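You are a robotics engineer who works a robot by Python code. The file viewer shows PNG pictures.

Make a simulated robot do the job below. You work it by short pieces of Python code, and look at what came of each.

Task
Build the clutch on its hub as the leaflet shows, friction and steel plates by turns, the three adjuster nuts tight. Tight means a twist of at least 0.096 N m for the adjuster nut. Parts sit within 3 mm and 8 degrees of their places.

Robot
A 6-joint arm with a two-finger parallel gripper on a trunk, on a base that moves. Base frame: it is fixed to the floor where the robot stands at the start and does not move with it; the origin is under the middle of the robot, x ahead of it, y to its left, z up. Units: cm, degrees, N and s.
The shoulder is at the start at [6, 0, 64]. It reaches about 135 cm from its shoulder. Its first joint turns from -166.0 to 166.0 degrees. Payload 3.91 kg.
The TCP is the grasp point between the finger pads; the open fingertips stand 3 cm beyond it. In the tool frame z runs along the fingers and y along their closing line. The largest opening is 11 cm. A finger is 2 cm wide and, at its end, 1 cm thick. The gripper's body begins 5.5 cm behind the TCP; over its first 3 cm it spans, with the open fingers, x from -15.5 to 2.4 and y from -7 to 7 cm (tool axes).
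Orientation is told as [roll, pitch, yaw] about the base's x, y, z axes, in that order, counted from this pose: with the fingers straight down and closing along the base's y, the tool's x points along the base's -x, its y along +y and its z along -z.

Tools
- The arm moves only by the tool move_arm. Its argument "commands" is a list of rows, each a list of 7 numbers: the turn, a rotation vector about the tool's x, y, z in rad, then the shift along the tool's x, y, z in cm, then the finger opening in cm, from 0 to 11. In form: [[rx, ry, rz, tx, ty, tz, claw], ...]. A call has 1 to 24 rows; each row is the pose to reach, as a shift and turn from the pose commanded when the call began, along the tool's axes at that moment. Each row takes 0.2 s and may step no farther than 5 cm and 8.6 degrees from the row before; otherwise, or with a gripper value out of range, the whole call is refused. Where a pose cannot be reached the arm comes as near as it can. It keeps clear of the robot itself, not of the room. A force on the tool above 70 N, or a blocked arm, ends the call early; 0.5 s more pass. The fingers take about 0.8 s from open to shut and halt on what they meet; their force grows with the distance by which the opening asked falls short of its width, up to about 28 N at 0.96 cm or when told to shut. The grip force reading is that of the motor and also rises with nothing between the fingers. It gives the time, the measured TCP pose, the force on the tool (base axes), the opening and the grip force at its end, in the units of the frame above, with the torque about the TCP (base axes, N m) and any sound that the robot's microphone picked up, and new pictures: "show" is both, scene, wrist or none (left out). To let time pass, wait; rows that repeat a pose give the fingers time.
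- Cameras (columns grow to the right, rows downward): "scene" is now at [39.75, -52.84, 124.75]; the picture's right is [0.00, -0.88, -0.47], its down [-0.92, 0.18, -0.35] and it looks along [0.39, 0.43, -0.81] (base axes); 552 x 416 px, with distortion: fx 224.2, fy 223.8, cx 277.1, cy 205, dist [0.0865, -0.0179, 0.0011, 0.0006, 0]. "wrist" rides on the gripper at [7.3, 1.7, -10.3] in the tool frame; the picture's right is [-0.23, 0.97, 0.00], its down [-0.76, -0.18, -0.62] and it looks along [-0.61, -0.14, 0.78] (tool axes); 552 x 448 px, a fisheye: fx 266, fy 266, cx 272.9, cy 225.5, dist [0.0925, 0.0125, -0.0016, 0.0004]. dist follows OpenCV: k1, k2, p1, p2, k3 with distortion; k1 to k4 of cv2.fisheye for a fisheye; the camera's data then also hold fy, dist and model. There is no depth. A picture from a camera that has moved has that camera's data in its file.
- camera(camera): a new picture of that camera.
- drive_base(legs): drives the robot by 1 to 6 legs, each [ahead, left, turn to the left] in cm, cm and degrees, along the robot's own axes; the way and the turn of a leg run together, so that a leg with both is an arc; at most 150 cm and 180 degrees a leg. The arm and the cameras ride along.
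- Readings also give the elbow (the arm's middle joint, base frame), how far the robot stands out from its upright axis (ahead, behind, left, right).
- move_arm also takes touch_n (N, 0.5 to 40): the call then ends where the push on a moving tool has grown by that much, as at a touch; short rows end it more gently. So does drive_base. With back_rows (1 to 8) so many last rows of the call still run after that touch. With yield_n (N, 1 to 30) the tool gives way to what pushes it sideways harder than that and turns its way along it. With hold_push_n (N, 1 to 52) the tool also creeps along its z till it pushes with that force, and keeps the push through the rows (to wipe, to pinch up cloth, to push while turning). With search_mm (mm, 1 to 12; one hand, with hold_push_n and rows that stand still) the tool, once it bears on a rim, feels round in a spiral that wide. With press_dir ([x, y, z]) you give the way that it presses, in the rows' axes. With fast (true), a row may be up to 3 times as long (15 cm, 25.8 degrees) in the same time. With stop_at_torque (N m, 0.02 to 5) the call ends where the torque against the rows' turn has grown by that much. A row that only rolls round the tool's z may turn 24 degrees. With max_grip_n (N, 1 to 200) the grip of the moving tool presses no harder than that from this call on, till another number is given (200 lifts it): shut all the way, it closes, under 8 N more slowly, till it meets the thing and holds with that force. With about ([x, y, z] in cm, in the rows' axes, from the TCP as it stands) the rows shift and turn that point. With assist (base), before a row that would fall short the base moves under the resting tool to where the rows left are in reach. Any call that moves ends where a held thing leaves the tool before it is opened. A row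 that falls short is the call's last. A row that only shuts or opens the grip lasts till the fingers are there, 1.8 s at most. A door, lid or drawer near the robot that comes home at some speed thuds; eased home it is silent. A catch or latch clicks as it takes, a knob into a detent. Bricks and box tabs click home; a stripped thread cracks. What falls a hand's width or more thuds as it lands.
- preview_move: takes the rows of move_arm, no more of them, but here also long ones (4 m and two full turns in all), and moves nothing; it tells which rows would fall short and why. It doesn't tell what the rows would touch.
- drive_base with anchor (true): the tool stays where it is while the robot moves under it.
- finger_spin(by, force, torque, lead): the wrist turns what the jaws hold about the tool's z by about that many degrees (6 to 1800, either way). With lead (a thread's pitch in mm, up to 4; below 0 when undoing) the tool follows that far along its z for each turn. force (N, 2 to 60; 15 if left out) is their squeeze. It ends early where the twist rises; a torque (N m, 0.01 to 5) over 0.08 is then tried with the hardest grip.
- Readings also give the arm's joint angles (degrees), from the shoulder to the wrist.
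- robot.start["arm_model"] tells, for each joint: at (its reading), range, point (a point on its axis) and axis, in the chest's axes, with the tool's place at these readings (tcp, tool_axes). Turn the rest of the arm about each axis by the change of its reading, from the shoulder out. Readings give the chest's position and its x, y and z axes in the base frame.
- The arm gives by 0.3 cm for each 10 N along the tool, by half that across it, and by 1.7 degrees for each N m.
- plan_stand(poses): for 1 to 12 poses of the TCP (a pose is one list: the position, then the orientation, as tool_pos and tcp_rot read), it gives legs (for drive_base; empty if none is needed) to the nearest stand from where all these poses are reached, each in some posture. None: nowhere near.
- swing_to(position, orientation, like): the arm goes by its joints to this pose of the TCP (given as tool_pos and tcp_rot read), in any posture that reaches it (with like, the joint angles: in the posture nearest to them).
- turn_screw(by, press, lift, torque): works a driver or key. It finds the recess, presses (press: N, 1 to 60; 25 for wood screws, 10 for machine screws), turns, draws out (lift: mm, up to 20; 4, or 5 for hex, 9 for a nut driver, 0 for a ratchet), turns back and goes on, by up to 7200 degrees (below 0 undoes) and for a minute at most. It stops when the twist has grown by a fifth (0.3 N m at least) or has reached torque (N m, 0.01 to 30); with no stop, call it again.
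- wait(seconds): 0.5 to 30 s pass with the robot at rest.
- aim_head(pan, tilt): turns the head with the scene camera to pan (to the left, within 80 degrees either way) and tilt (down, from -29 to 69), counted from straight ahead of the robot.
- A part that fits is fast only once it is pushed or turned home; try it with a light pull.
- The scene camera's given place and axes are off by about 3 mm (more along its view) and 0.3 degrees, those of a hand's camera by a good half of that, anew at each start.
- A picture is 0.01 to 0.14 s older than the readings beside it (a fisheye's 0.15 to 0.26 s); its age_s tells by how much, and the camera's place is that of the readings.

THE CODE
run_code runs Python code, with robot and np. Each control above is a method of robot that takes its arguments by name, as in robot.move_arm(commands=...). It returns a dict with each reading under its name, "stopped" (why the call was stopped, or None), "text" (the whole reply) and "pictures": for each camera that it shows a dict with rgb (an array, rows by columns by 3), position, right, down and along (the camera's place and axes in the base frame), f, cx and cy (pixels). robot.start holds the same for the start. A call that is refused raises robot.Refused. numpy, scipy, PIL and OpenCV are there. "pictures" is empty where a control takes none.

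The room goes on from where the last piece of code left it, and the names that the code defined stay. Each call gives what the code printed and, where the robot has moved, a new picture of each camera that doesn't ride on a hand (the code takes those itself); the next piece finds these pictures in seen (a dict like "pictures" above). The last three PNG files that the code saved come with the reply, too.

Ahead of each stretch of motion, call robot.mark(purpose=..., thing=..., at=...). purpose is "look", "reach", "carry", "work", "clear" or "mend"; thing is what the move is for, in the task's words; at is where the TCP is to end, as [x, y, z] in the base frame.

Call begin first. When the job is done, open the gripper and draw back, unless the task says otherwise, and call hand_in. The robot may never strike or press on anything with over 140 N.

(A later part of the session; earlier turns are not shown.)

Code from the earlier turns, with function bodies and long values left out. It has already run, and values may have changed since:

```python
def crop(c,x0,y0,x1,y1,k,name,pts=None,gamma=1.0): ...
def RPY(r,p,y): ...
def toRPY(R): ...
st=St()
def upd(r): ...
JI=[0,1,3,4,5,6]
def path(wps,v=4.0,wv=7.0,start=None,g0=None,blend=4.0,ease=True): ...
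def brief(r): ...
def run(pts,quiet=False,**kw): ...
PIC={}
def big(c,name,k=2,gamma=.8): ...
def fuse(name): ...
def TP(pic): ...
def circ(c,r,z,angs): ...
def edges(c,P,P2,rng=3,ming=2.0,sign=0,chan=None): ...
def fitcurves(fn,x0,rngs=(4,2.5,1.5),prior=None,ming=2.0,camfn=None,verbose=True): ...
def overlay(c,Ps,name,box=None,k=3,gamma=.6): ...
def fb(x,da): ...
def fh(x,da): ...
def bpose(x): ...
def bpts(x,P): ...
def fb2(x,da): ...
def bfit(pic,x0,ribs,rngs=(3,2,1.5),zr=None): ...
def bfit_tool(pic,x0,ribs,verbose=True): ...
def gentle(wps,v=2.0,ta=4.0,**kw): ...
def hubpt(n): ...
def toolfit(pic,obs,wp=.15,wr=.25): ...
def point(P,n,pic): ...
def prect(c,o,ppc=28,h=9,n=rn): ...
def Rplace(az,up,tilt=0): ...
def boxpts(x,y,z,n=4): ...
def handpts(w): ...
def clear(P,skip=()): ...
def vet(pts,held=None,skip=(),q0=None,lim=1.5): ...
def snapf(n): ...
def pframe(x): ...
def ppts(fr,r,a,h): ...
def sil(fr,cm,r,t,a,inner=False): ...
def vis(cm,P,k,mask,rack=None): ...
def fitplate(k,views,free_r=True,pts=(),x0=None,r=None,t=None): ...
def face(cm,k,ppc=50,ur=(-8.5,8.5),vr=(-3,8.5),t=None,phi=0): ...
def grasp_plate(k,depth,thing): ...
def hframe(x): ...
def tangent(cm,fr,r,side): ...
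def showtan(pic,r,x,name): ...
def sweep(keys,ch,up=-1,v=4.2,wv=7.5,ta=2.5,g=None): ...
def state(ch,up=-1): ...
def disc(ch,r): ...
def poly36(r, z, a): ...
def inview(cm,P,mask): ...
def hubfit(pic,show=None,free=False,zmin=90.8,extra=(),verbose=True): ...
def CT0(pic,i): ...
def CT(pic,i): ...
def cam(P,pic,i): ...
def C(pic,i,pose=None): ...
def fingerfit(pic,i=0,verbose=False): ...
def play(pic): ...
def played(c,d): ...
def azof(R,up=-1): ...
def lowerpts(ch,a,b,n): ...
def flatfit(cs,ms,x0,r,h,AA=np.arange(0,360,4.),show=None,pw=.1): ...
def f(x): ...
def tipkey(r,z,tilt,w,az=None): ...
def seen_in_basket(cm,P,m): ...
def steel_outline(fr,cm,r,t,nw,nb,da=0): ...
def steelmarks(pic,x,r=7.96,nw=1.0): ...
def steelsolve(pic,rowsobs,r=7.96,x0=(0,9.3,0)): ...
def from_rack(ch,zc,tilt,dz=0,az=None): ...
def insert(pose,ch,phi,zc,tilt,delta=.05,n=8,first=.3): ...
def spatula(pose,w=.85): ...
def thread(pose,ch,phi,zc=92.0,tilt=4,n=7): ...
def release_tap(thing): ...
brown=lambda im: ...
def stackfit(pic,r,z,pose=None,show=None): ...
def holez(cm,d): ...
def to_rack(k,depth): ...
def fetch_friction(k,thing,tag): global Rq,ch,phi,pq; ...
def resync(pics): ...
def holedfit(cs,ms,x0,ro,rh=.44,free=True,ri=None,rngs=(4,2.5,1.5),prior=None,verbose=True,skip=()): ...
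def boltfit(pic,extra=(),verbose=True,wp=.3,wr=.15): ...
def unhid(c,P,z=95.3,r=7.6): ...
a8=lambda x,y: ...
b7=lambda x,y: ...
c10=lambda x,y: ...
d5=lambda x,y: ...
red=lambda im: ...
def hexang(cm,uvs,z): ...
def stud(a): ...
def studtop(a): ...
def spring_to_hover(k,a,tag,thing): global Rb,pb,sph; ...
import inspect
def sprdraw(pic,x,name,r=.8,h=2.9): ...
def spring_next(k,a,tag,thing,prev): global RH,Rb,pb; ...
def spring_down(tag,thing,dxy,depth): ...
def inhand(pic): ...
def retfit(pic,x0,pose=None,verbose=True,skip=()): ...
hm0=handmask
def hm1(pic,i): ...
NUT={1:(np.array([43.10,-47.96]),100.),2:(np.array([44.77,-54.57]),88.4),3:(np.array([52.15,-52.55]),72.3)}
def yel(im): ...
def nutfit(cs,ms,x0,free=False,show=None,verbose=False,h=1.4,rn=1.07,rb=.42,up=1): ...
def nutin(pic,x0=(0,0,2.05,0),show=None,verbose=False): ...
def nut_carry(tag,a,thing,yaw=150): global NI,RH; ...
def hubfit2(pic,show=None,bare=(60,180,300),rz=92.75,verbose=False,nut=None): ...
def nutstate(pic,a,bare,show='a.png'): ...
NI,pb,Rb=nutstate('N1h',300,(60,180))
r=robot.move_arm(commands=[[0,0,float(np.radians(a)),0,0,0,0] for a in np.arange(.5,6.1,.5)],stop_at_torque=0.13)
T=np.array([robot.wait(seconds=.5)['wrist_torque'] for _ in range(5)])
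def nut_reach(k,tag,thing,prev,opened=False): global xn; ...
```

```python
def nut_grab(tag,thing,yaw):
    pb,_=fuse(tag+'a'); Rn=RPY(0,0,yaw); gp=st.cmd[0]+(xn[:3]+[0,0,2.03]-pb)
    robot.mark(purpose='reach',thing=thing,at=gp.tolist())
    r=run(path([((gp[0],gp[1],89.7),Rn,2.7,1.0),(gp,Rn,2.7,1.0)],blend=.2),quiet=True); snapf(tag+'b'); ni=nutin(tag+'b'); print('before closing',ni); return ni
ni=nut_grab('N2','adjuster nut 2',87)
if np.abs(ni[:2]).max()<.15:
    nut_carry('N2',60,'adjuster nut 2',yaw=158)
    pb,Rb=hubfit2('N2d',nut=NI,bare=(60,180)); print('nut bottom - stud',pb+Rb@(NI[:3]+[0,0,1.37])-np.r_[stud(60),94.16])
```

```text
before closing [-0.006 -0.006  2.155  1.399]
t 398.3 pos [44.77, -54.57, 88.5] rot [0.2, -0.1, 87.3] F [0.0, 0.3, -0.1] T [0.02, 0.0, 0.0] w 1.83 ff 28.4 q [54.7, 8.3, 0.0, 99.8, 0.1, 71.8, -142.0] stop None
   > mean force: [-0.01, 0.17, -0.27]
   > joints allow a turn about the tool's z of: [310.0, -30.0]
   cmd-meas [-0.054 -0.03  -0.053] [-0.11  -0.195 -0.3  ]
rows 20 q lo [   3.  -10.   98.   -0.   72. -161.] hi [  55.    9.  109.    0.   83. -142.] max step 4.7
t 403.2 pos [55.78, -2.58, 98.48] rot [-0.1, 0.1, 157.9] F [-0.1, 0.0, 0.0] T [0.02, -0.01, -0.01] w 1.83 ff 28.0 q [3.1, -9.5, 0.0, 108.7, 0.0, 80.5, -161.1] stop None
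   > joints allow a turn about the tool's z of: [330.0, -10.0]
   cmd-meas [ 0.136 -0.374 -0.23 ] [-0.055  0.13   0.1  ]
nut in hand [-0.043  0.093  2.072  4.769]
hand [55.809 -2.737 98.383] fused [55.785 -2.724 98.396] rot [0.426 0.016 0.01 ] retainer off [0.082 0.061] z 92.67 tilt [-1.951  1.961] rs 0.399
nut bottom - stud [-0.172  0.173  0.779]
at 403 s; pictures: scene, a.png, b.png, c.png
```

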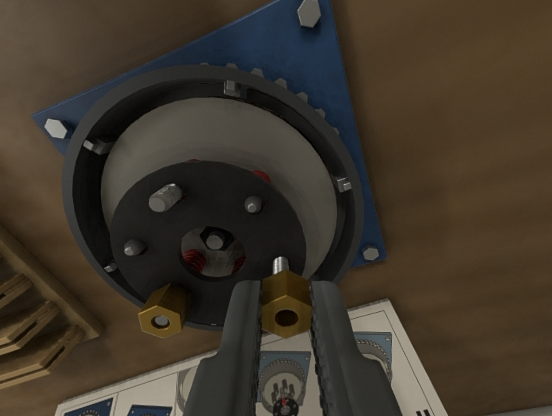

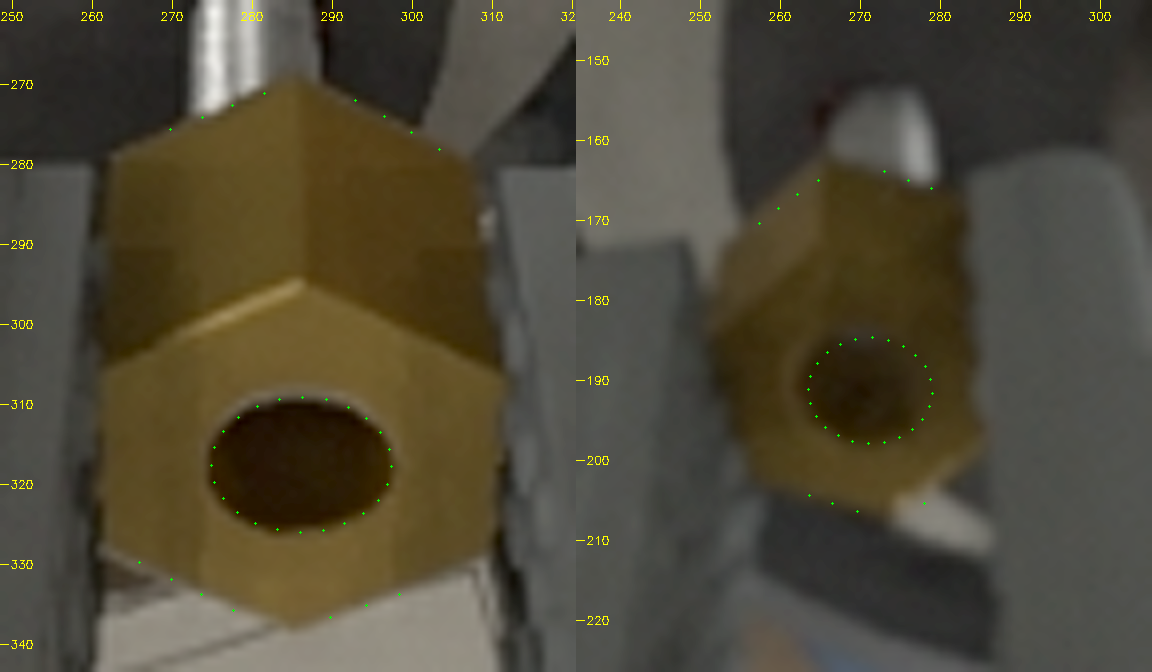

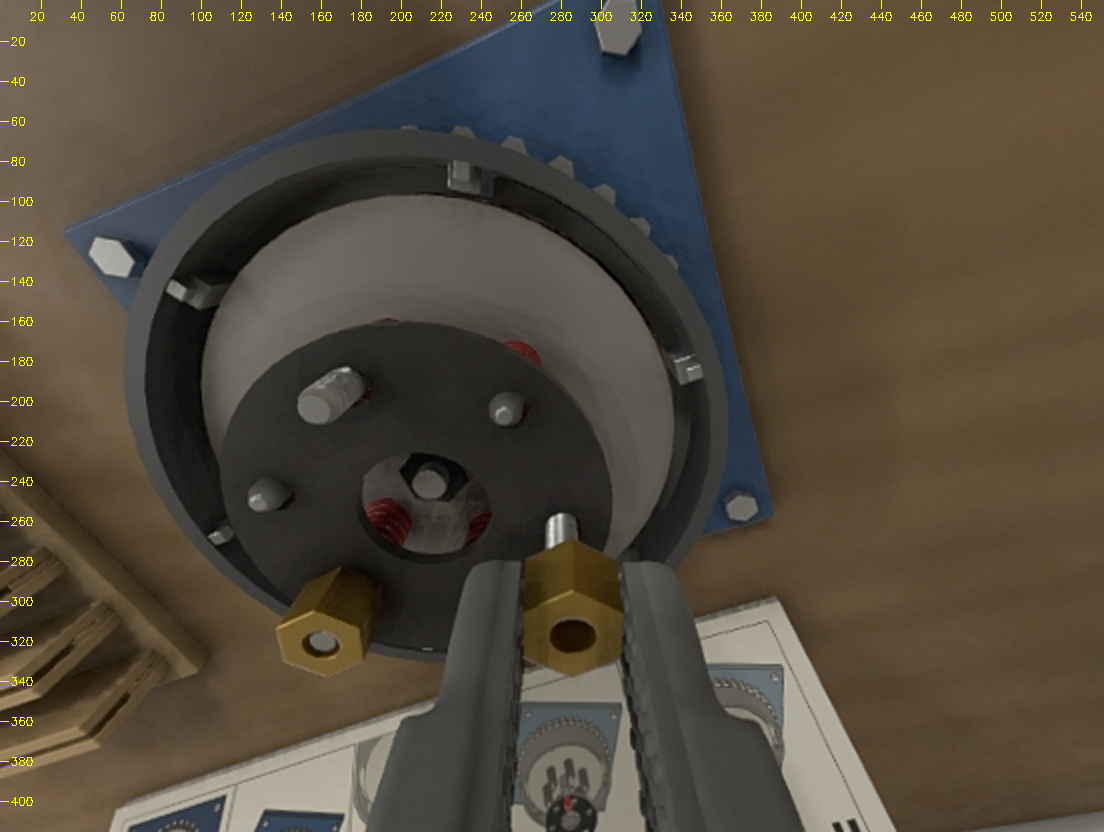

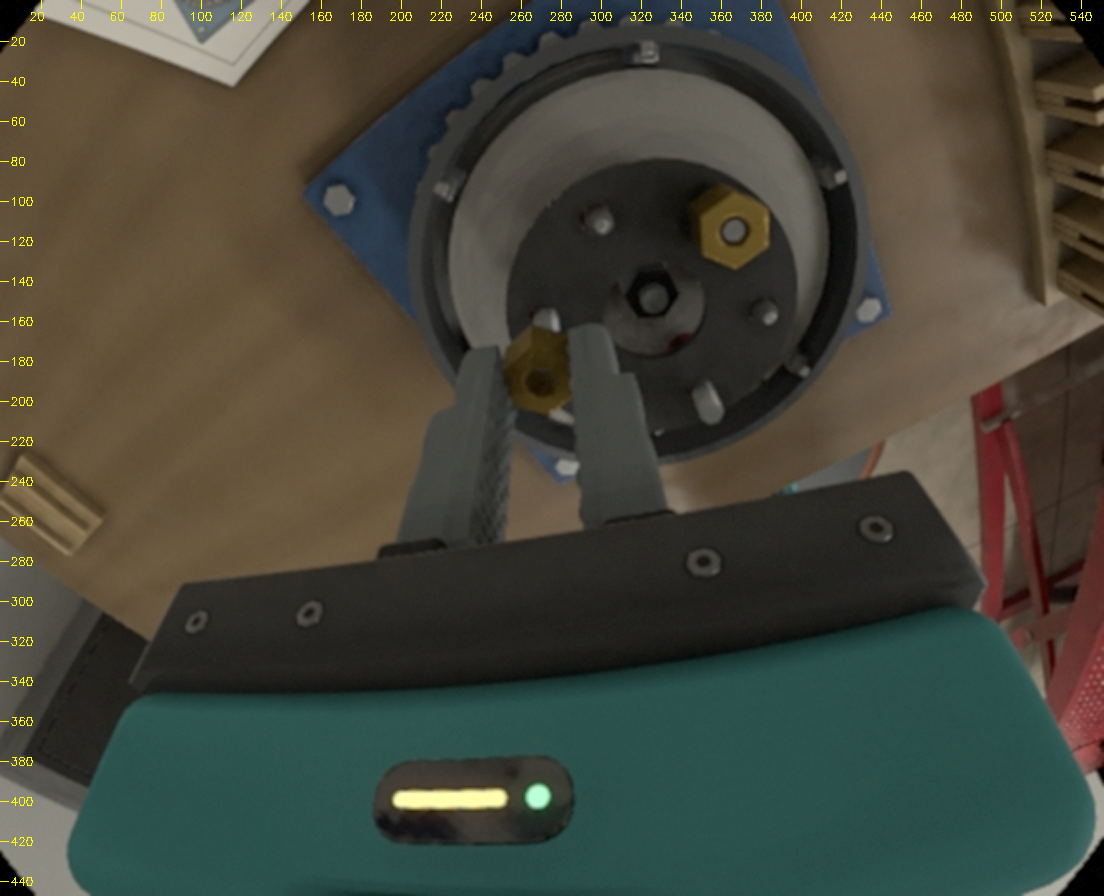

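```python
src=inspect.getsource(hubfit2).replace("    mr=[]\n","    mr=[]\n    for a in (60,180,300):\n        if a not in bare:\n            for m,c in zip(ms,cs0): cv2.fillConvexPoly(m,cv2.convexHull(proj(c,np.vstack([circ(stud(a),1.3,z,np.arange(0,360,30.)) for z in(92.7,94.4)])).astype(np.int32)),1)\n").replace("(130,0,500,360)","box").replace("nut=None","nut=None,box=(40,30,400,370)")
exec(src)
pb,Rb=hubfit2('N2d','a.png',nut=NI,bare=(60,180),verbose=True); print('nut bottom - stud',pb+Rb@(NI[:3]+[0,0,1.37])-np.r_[stud(60),94.16])
```

```text
n/mad [(103, 104, 0.25), (91, 104, 0.33), (50, 62, 0.18), (31, 35, 0.18), (2, 2, 1.27), (2, 2, 0.26), (8, 8, 0.13), (8, 8, 0.07), (105, 118, 0.52), (113, 116, 0.49), (46, 59, 0.6), (17, 31, 0.45), (8, 8, 0.03), (8, 8, 0.37)]
hand [55.809 -2.734 98.381] fused [55.785 -2.724 98.396] rot [0.411 0.014 0.016] retainer off [ 0.1   -0.012] z 92.82 tilt [0.182 0.051] rs 0.398
nut bottom - stud [-0.172  0.175  0.778]
at 403 s; pictures: a.png
```

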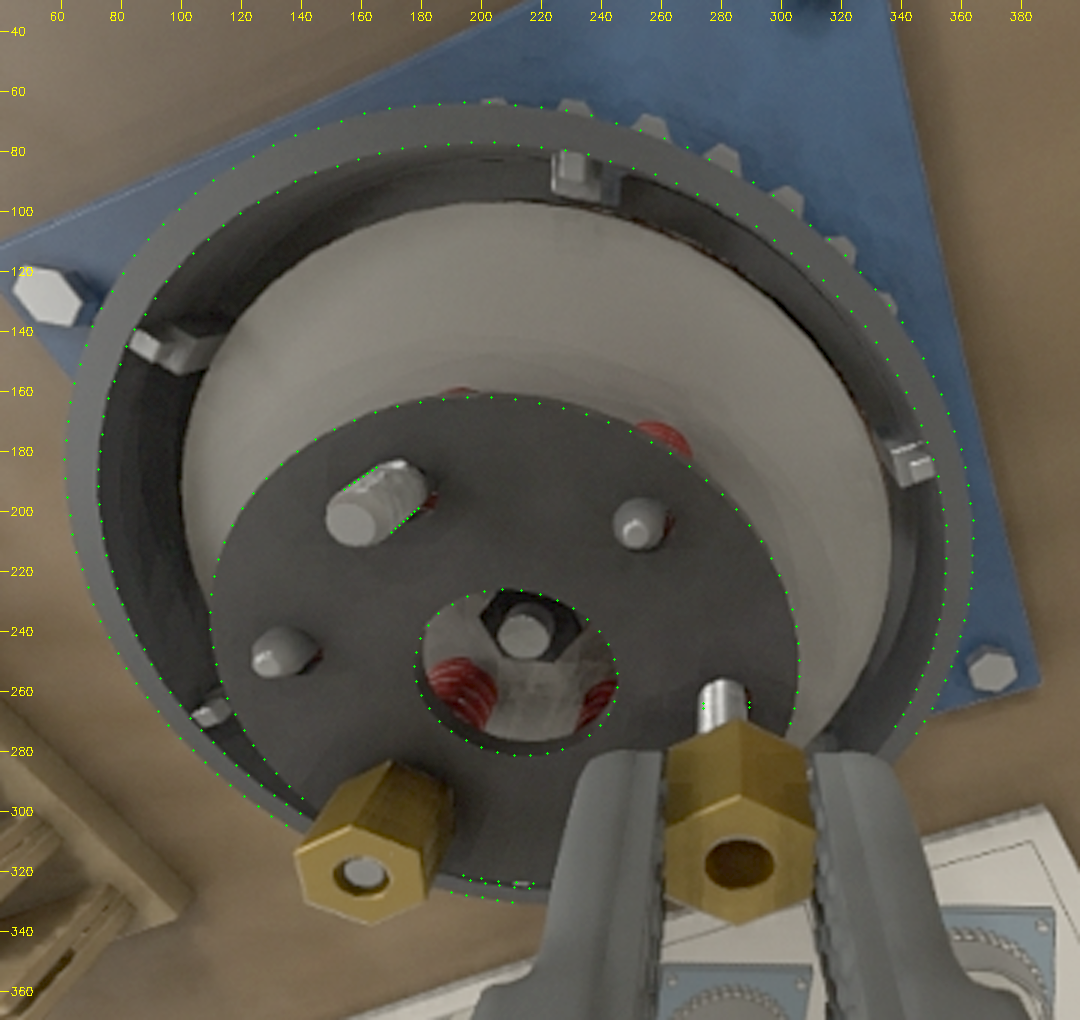

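```python
def nut_down(tag,a,thing,dxy,bare):
    global NI,pb,Rb
    p=st.cmd[0]+[dxy[0],dxy[1],0]
    robot.mark(purpose='carry',thing=thing,at=[p[0],p[1],96.85])
    pts=path([((p[0],p[1],97.85),RH,0,.2),((p[0],p[1],96.35),RH,0,.14)],blend=.1,ease=False)
    r=run(pts,touch_n=4); snapf(tag+'e')
    NI=nutin(tag+'e',show='a.png'); print(NI); pb,Rb=hubfit2(tag+'e',nut=NI,bare=bare); d=pb+Rb@(NI[:3]+[0,0,1.37])-np.r_[stud(a),94.16]; print('nut bottom - stud',d); return d
d=nut_down('N2',60,'adjuster nut 2',(.15,-.15),(60,180))
```

```text
t 406.0 pos [55.82, -2.93, 96.93] rot [0.0, 0.1, 157.9] F [-0.6, -1.1, -0.1] T [-0.06, 0.04, -0.01] w 1.83 ff 27.5 q [3.4, -9.2, 0.0, 109.9, 0.0, 79.0, -161.3] stop stopped in row 11: the force on the tool changed by as much as was asked; the commanded pose now lies on the row's line, as far along as the tool got
   > joints allow a turn about the tool's z of: [330.0, -10.0]
   > stopped in row 11: the force on the tool changed by as much as was asked; the commanded pose now lies on the row's line, as far along as the tool got
[-0.058  0.1    2.092  8.227]
hand [55.964 -2.965 96.964] fused [55.864 -2.928 96.963] rot [0.417 0.019 0.029] retainer off [ 0.094 -0.01 ] z 92.82 tilt [ 0.121 -0.259] rs 0.398
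nut bottom - stud [-0.036 -0.061 -0.658]
at 406 s; pictures: scene, a.png
```

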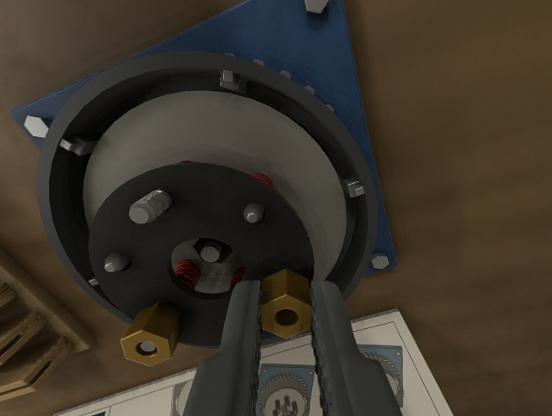

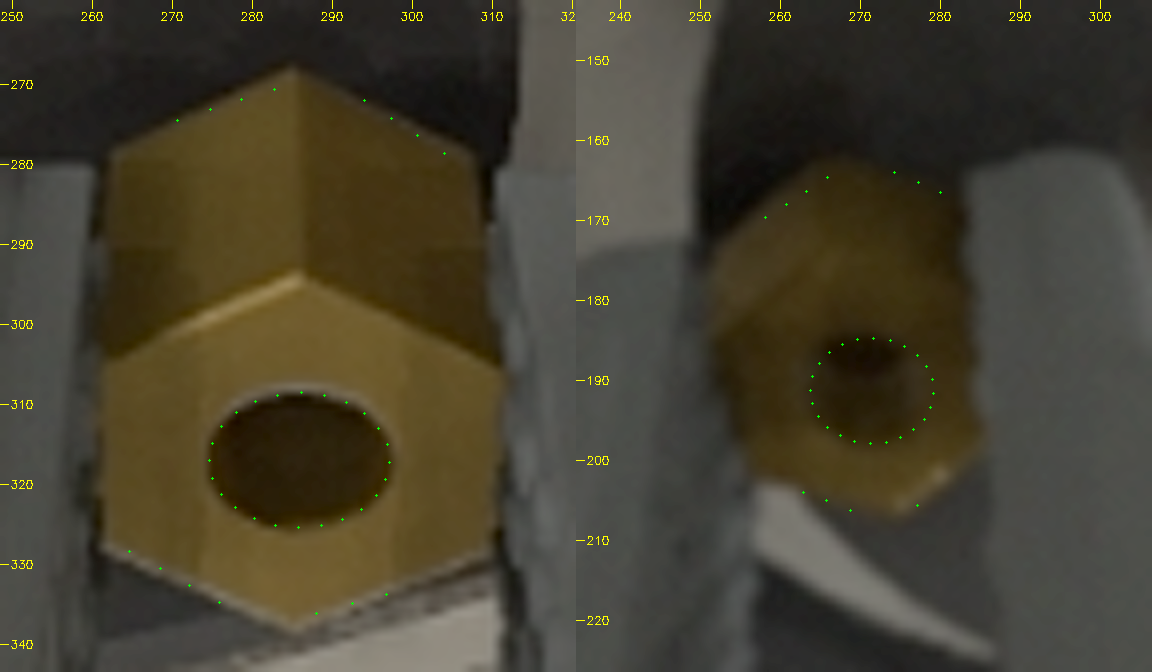

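```python
def nut_start(tag,a,thing,bare,total=322):
    global NI,pb,Rb
    robot.mark(purpose='work',thing=thing,at=[st.p[0],st.p[1],96.2])
    angs=np.r_[5,15,np.linspace(32,total-24,14),total-8,total]
    r=robot.move_arm(commands=[[0,0,float(np.radians(a_)),0,0,0,0] for a_ in angs],hold_push_n=4,stop_at_torque=0.12); upd(r); st.cmd=(st.p.copy(),st.R.copy()); brief(r)
    snapf(tag+'f'); NI=nutin(tag+'f',show='a.png'); print(NI); pb,Rb=hubfit2(tag+'f',nut=NI,bare=bare); d=pb+Rb@(NI[:3]+[0,0,1.37])-np.r_[stud(a),94.16]; print('nut bottom - stud',d)
    return r,d
def nut_spin(tag,a,thing,bare):
    robot.mark(purpose='work',thing=thing,at=[st.p[0],st.p[1],96.2])
    r=robot.finger_spin(by=1440,force=15,lead=1.25,torque=0.14); upd(r); st.cmd=(st.p.copy(),st.R.copy()); st.g=st.w; brief(r); print(r['text'].split('head pan')[1])
    snapf(tag); big(PIC[tag][0],'b.png',2); nutstate(tag,a,bare); return r
r,d=nut_start('N2',60,'adjuster nut 2',(180,))
if not r['stopped'] and d[2]<-.7: r=nut_spin('N2g',60,'adjuster nut 2',(180,))
```

```text
t 410.9 pos [55.85, -2.87, 96.96] rot [0.1, 0.1, -163.6] F [-1.4, 0.7, 2.9] T [-0.04, -0.04, -0.01] w 1.83 ff 28.0 q [3.4, -9.2, 0.0, 110.0, 0.0, 78.9, 160.3] stop None
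   > joints allow a turn about the tool's z of: [10.0, -330.0]
[-0.068  0.058  2.096  4.366]
hand [55.99  -2.973 96.84 ] fused [55.851 -2.9   96.92 ] rot [ 0.459  0.436 -0.003] retainer off [ 0.16  -0.013] z 92.82 tilt [0.349 0.281] rs 0.380
nut bottom - stud [ 0.01  -0.071 -0.787]
t 474.4 pos [55.93, -2.85, 96.52] rot [0.6, 0.1, -153.6] F [0.1, 0.3, 0.7] T [0.01, -0.01, 0.03] w 2.95 ff 0.0 q [3.2, -9.2, 0.0, 110.5, -0.3, 78.3, 150.5] stop None
   > mean force: [-0.99, -0.01, -0.36]
   > fingers rolled: 1070.0
   > strokes: 7
, tilt: [0.0, 23.1]
fingers rolled: 1070.0
strokes: 7
hand [55.903 -2.936 96.439] fused [55.897 -2.866 96.492] rot [ 0.189  0.198 -0.001] retainer off [0.125 0.016] z 92.81 tilt [0.277 0.068] rs 0.380
in hand [-0.043  0.048  2.094  5.153] nut top [55.893 -3.005 94.345] off stud [-0.024 -0.051] bottom z 92.98
at 474 s; pictures: scene, b.png, a.png
```

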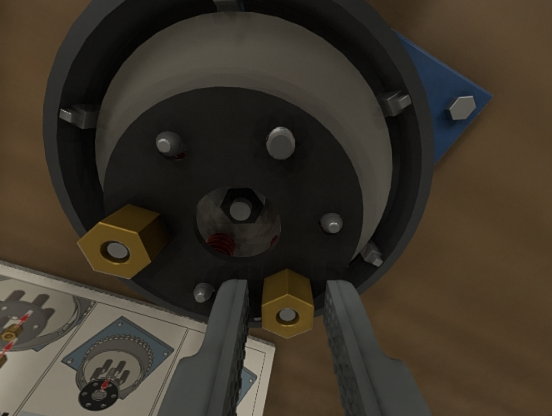

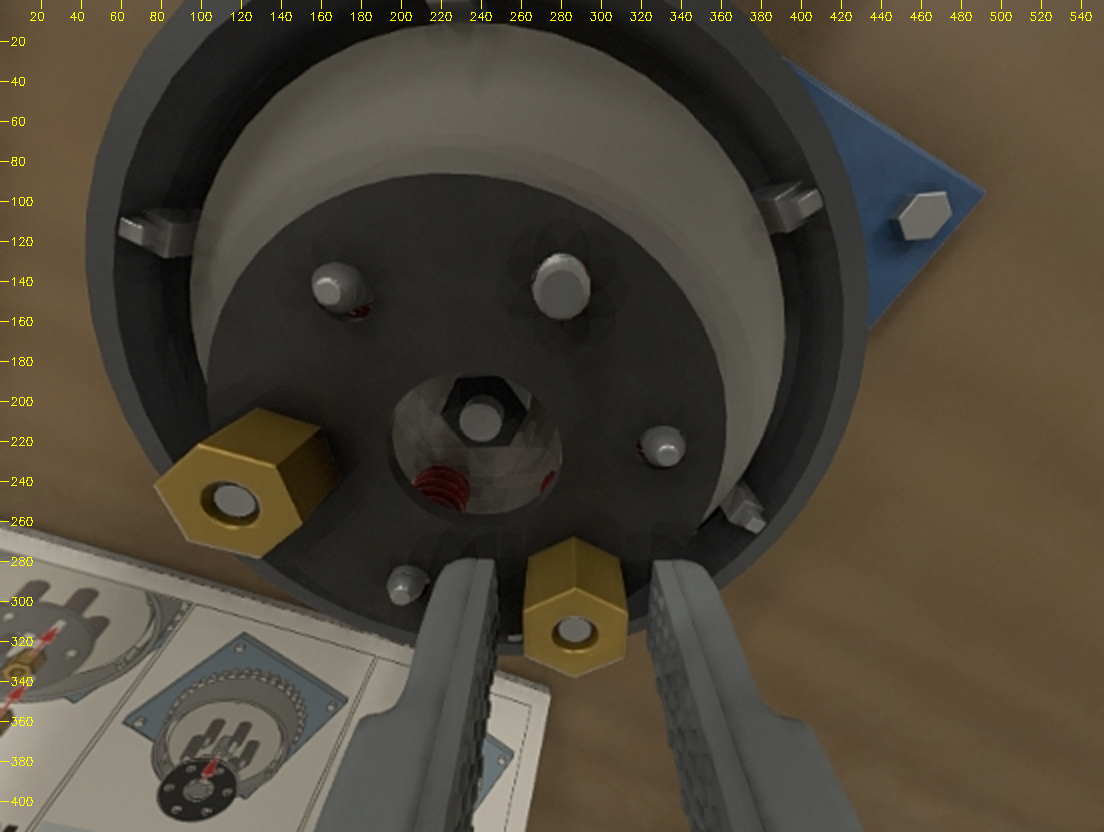

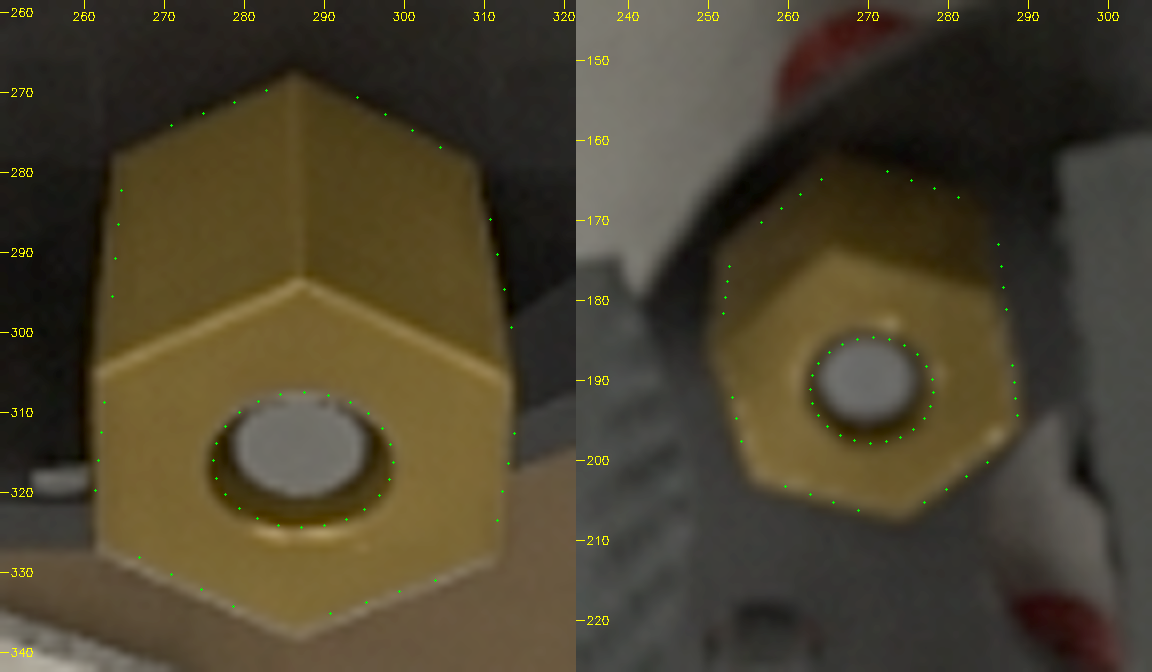

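```python
r=nut_spin('N2h',60,'adjuster nut 2',(180,))
```

```text
t 492.8 pos [55.92, -2.93, 96.41] rot [-0.7, -0.2, 44.8] F [0.5, -0.4, 0.4] T [-0.01, 0.0, 0.02] w 2.98 ff 0.0 q [3.3, -9.4, 0.0, 110.6, -0.2, 78.0, -48.0] stop the twist at the wrist rose to the torque asked for
   > mean force: [0.59, 0.07, 0.06]
   > fingers rolled: 28.0
   > strokes: 2
   > stopped: the twist at the wrist rose to the torque asked for
, tilt: [0.0, 23.1]
fingers rolled: 28.0
strokes: 2
stopped: the twist at the wrist rose to the torque asked for
hand [55.829 -2.983 96.418] fused [55.888 -2.885 96.44 ] rot [ 0.129 -0.03   0.011] retainer off [0.096 0.053] z 92.83 tilt [ 0.254 -0.05 ] rs 0.377
in hand [ 0.01  -0.002  2.099  2.645] nut top [55.847 -2.997 94.319] off stud [-0.069 -0.043] bottom z 92.95
at 493 s; pictures: scene, b.png, a.png
```

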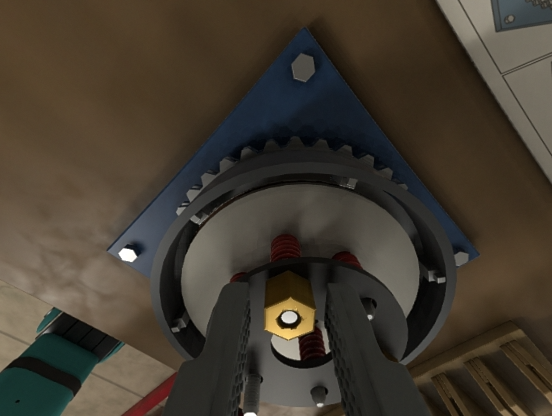

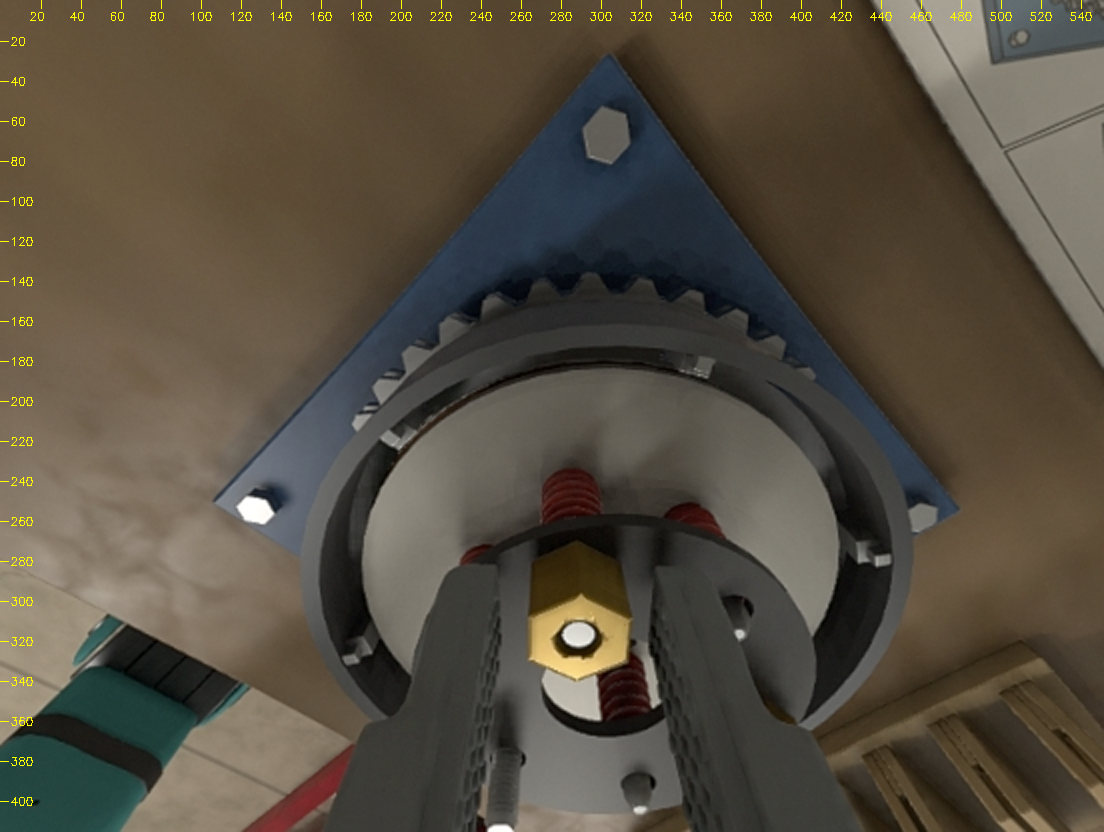

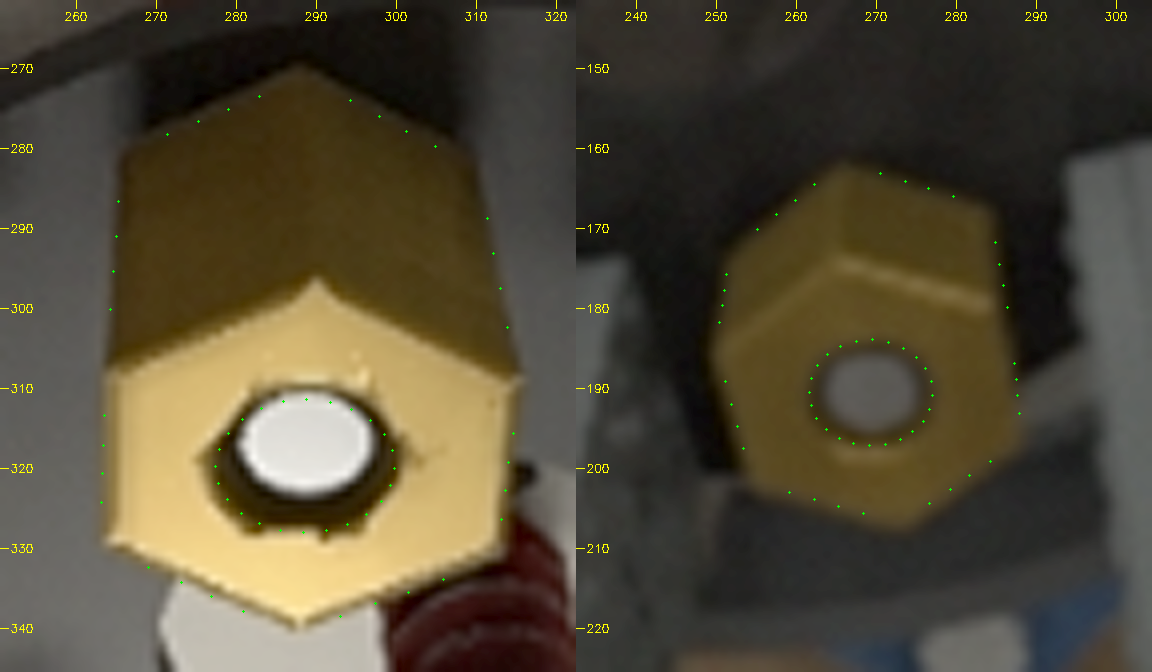

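```python
nut_reach(3,'N3','adjuster nut 3','adjuster nut 2',opened=True)
```

```text
rows 17 q lo [   3.   -9.   93.   -0.   74. -120.] hi [ 49.  11. 111.   0.  81. -48.] max step 7.4
t 496.7 pos [52.01, -52.59, 90.33] rot [0.1, -0.2, 71.1] F [-0.7, 0.6, 0.7] T [-0.02, -0.02, -0.01] w 2.71 ff 0.2 q [48.8, 10.8, 0.0, 94.8, 0.1, 74.4, -119.8] stop None
   > joints allow a turn about the tool's z of: [290.0, -50.0]
   cmd-meas [ 0.074  0.091 -0.03 ] [-0.222 -0.03   0.2  ]
n/mad [(32, 32, 0.12), (21, 24, 0.71), (25, 27, 0.47), (24, 24, 0.2)]
nut [ 52.066 -52.513  86.373  73.173] hand [ 52.062 -52.519  90.29 ] [ 0.07  -0.093 70.984] diff [ 0.004  0.006 -3.917]
at 497 s; pictures: scene, a.png
```

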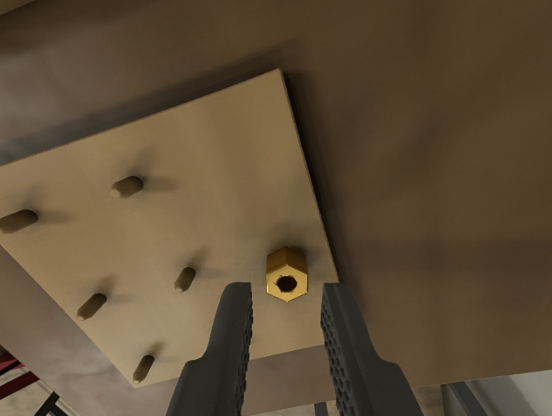

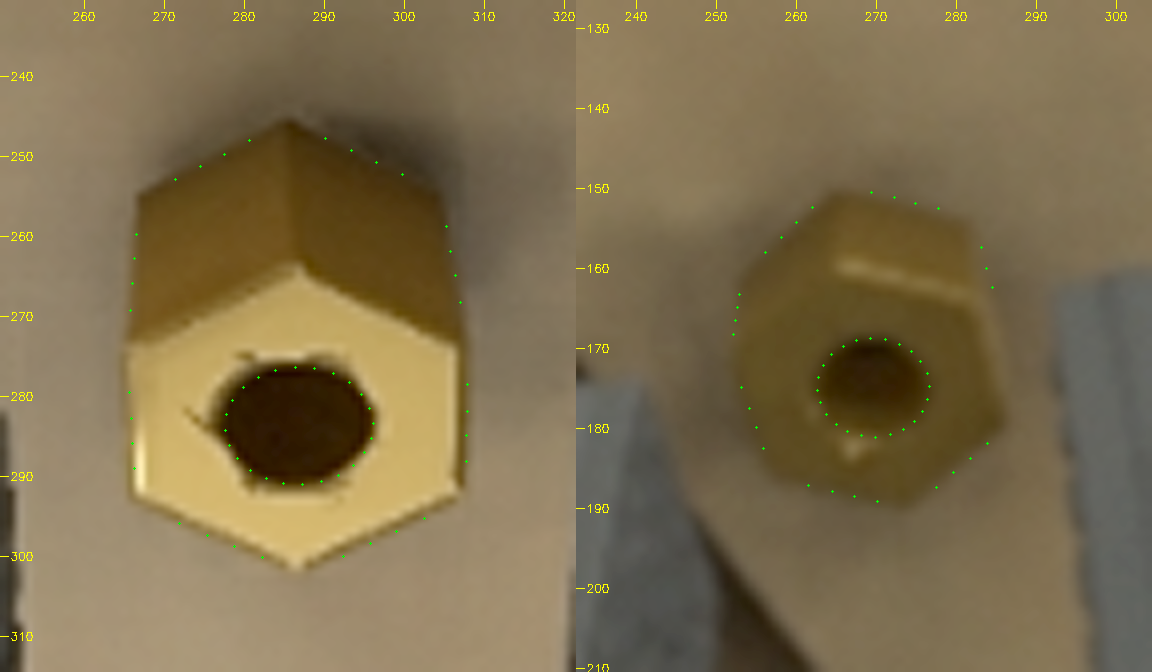

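```python
ni=nut_grab('N3','adjuster nut 3',73)
if np.abs(ni[:2]).max()<.15:
    nut_carry('N3',180,'adjuster nut 3',yaw=154)
    pb,Rb=hubfit2('N3d',nut=NI,bare=(180,)); print('nut bottom - stud',pb+Rb@(NI[:3]+[0,0,1.37])-np.r_[stud(180),94.16])
```

```text
before closing [ 0.008  0.039  1.923 -0.367]
t 499.0 pos [52.22, -52.56, 88.36] rot [-0.2, -0.2, 72.9] F [-0.2, 0.2, 0.9] T [0.0, -0.01, -0.01] w 1.83 ff 27.4 q [48.8, 11.1, 0.0, 96.5, 0.3, 72.2, -121.8] stop None
   > mean force: [0.14, -0.11, 0.06]
   > joints allow a turn about the tool's z of: [290.0, -50.0]
   cmd-meas [-0.133  0.068  0.053] [-0.133  0.25   0.1  ]
rows 19 q lo [   8.  -14.   94.   -0.   72. -162.] hi [  49.   11.  113.    0.   84. -122.] max step 4.4
t 503.8 pos [50.48, -5.83, 98.15] rot [-0.2, 0.1, 154.2] F [-0.5, 0.2, 0.1] T [0.01, 0.01, -0.01] w 1.78 ff 28.4 q [7.6, -14.4, 0.0, 113.0, 0.1, 81.1, -161.7] stop None
   > joints allow a turn about the tool's z of: [330.0, -10.0]
   cmd-meas [-0.03  -0.161  0.1  ] [-0.136  0.177 -0.2  ]
nut in hand [ 0.027  0.087  1.933 -2.491]
hand [50.498 -5.858 98.26 ] fused [50.406 -5.873 98.229] rot [0.147 0.289 0.009] retainer off [0.079 0.077] z 92.68 tilt [ 1.108 -2.464] rs 0.379
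nut bottom - stud [0.027 0.055 0.797]
at 504 s; pictures: scene, a.png, b.png, c.png
```

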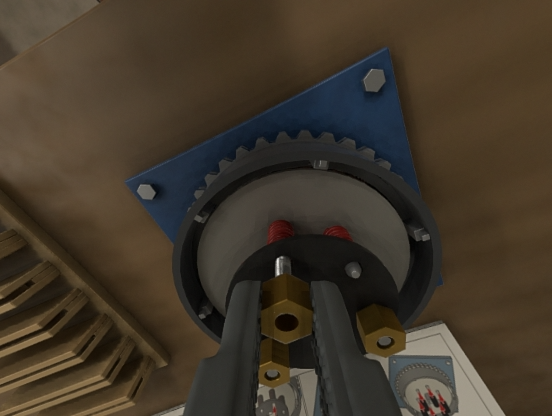

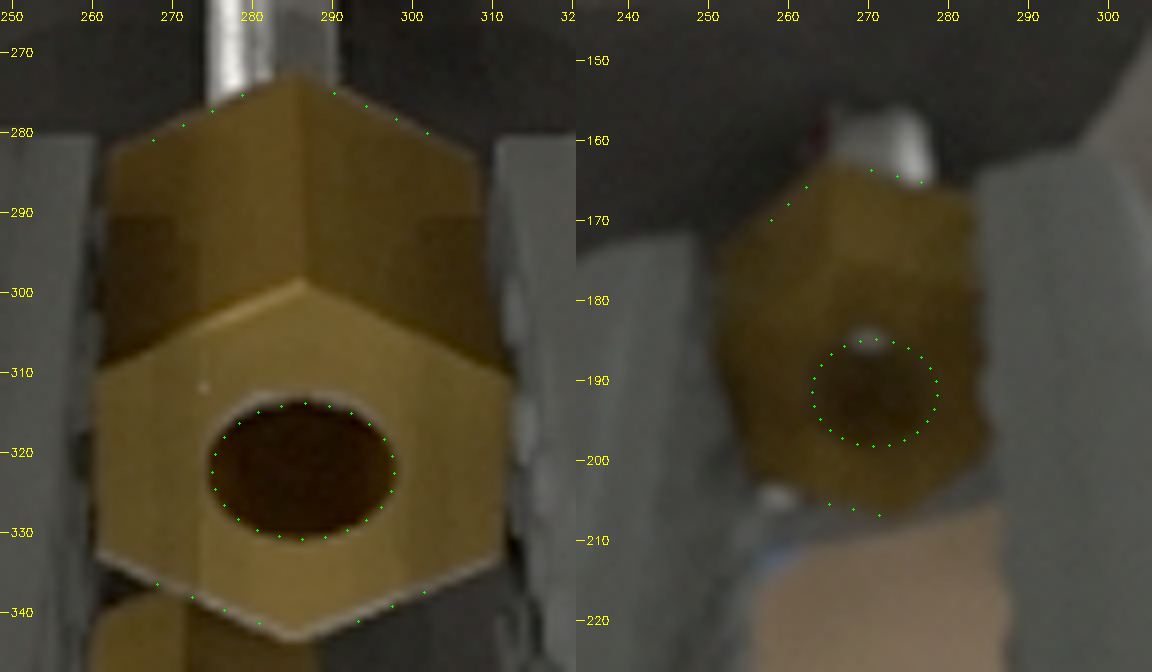

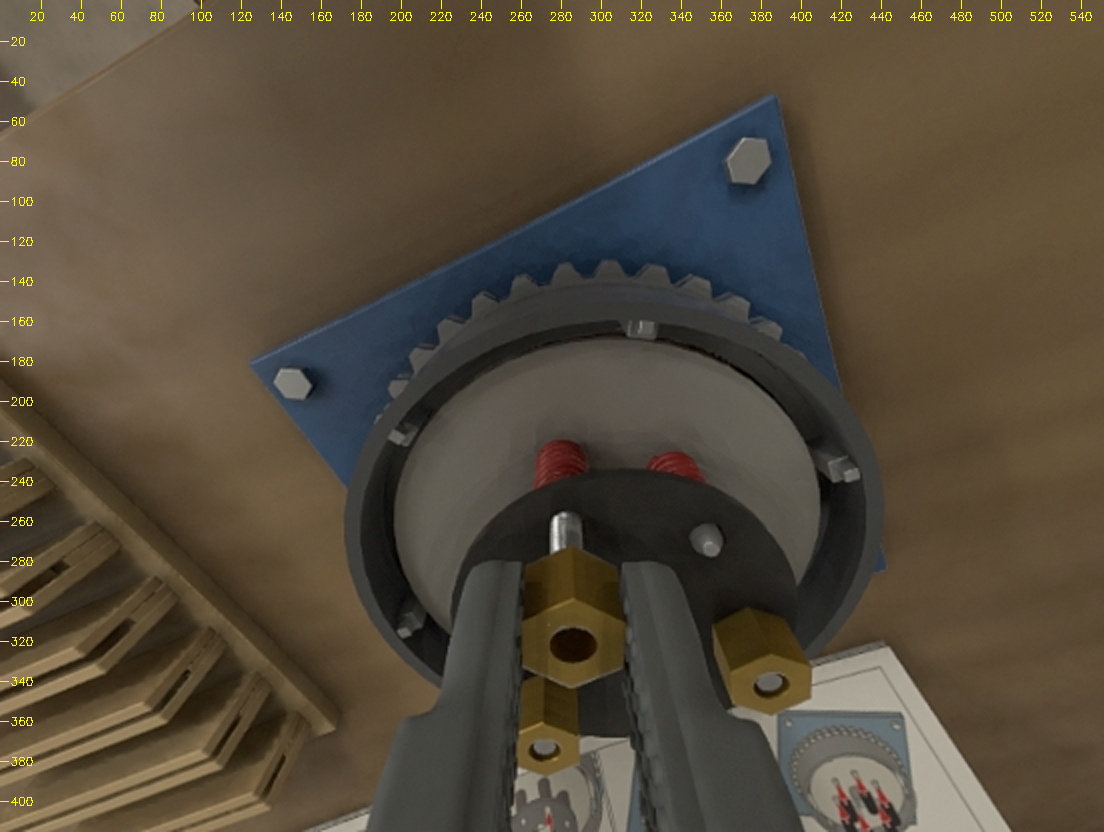

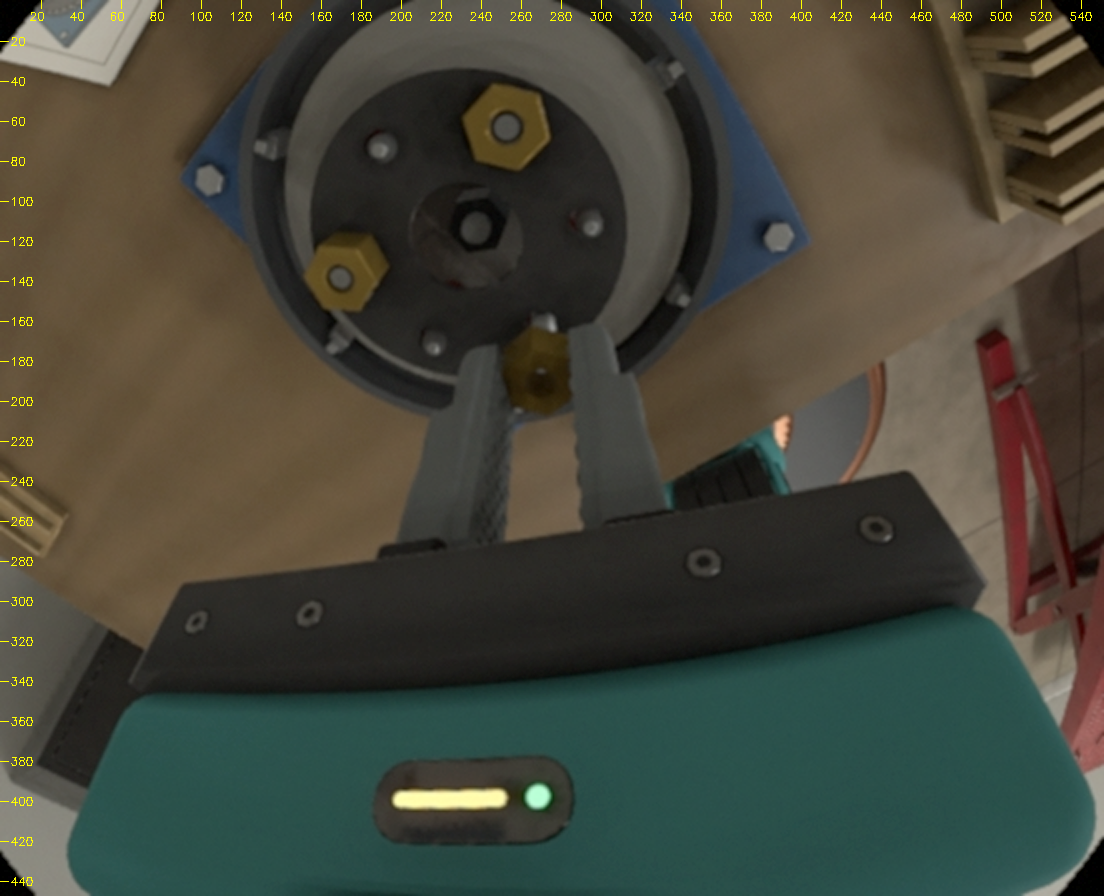

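```python
d=nut_down('N3',180,'adjuster nut 3',(-.03,-.05),(180,))
if d[2]<-.55:
    r,d=nut_start('N3',180,'adjuster nut 3',())
    if not r['stopped'] and d[2]<-.68: r=nut_spin('N3g',180,'adjuster nut 3',())
```

```text
t 506.7 pos [50.46, -5.94, 96.9] rot [-0.3, 0.1, 154.2] F [2.8, 2.2, 0.5] T [0.11, -0.03, 0.02] w 1.78 ff 27.7 q [7.8, -14.3, 0.0, 114.4, 0.2, 79.6, -161.9] stop stopped in row 12: the force on the tool changed by as much as was asked; the commanded pose now lies on the row's line, as far along as the tool got
   > joints allow a turn about the tool's z of: [330.0, -10.0]
   > stopped in row 12: the force on the tool changed by as much as was asked; the commanded pose now lies on the row's line, as far along as the tool got
[ 0.029  0.098  1.962 -1.031]
hand [50.504 -5.923 96.81 ] fused [50.439 -5.922 96.865] rot [0.132 0.315 0.003] retainer off [0.091 0.087] z 92.66 tilt [ 0.482 -2.27 ] rs 0.380
nut bottom - stud [ 0.029 -0.013 -0.683]
t 511.6 pos [50.4, -5.9, 96.61] rot [0.0, 0.0, -167.8] F [0.6, 2.2, 2.6] T [0.07, -0.03, 0.0] w 1.78 ff 28.2 q [7.6, -14.2, 0.0, 114.5, -0.1, 79.5, 160.2] stop None
   > joints allow a turn about the tool's z of: [10.0, -330.0]
[ 0.031  0.074  1.973 -8.778]
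hand [50.429 -5.897 96.687] fused [50.38  -5.92  96.682] rot [-0.026  0.084 -0.002] retainer off [0.06  0.033] z 92.76 tilt [ 0.408 -0.913] rs 0.380
nut bottom - stud [ 0.021  0.022 -0.816]
t 575.0 pos [50.45, -5.89, 96.18] rot [0.4, -0.6, -158.2] F [-0.8, -0.1, 0.3] T [-0.01, -0.01, -0.02] w 2.96 ff 0.0 q [7.3, -14.0, 0.0, 114.9, -0.7, 79.3, 151.0] stop None
   > mean force: [0.57, -0.11, -0.07]
   > fingers rolled: 1070.0
   > strokes: 7
, tilt: [0.0, 23.1]
fingers rolled: 1070.0
strokes: 7
hand [50.473 -5.831 96.228] fused [50.427 -5.902 96.18 ] rot [-0.089  0.296  0.003] retainer off [0.07  0.057] z 92.75 tilt [ 1.318 -2.642] rs 0.380
in hand [0.007 0.11  1.903 4.323] nut top [50.499 -5.955 94.325] off stud [0.049 0.035] bottom z 92.96
at 575 s; pictures: scene, b.png, a.png
```

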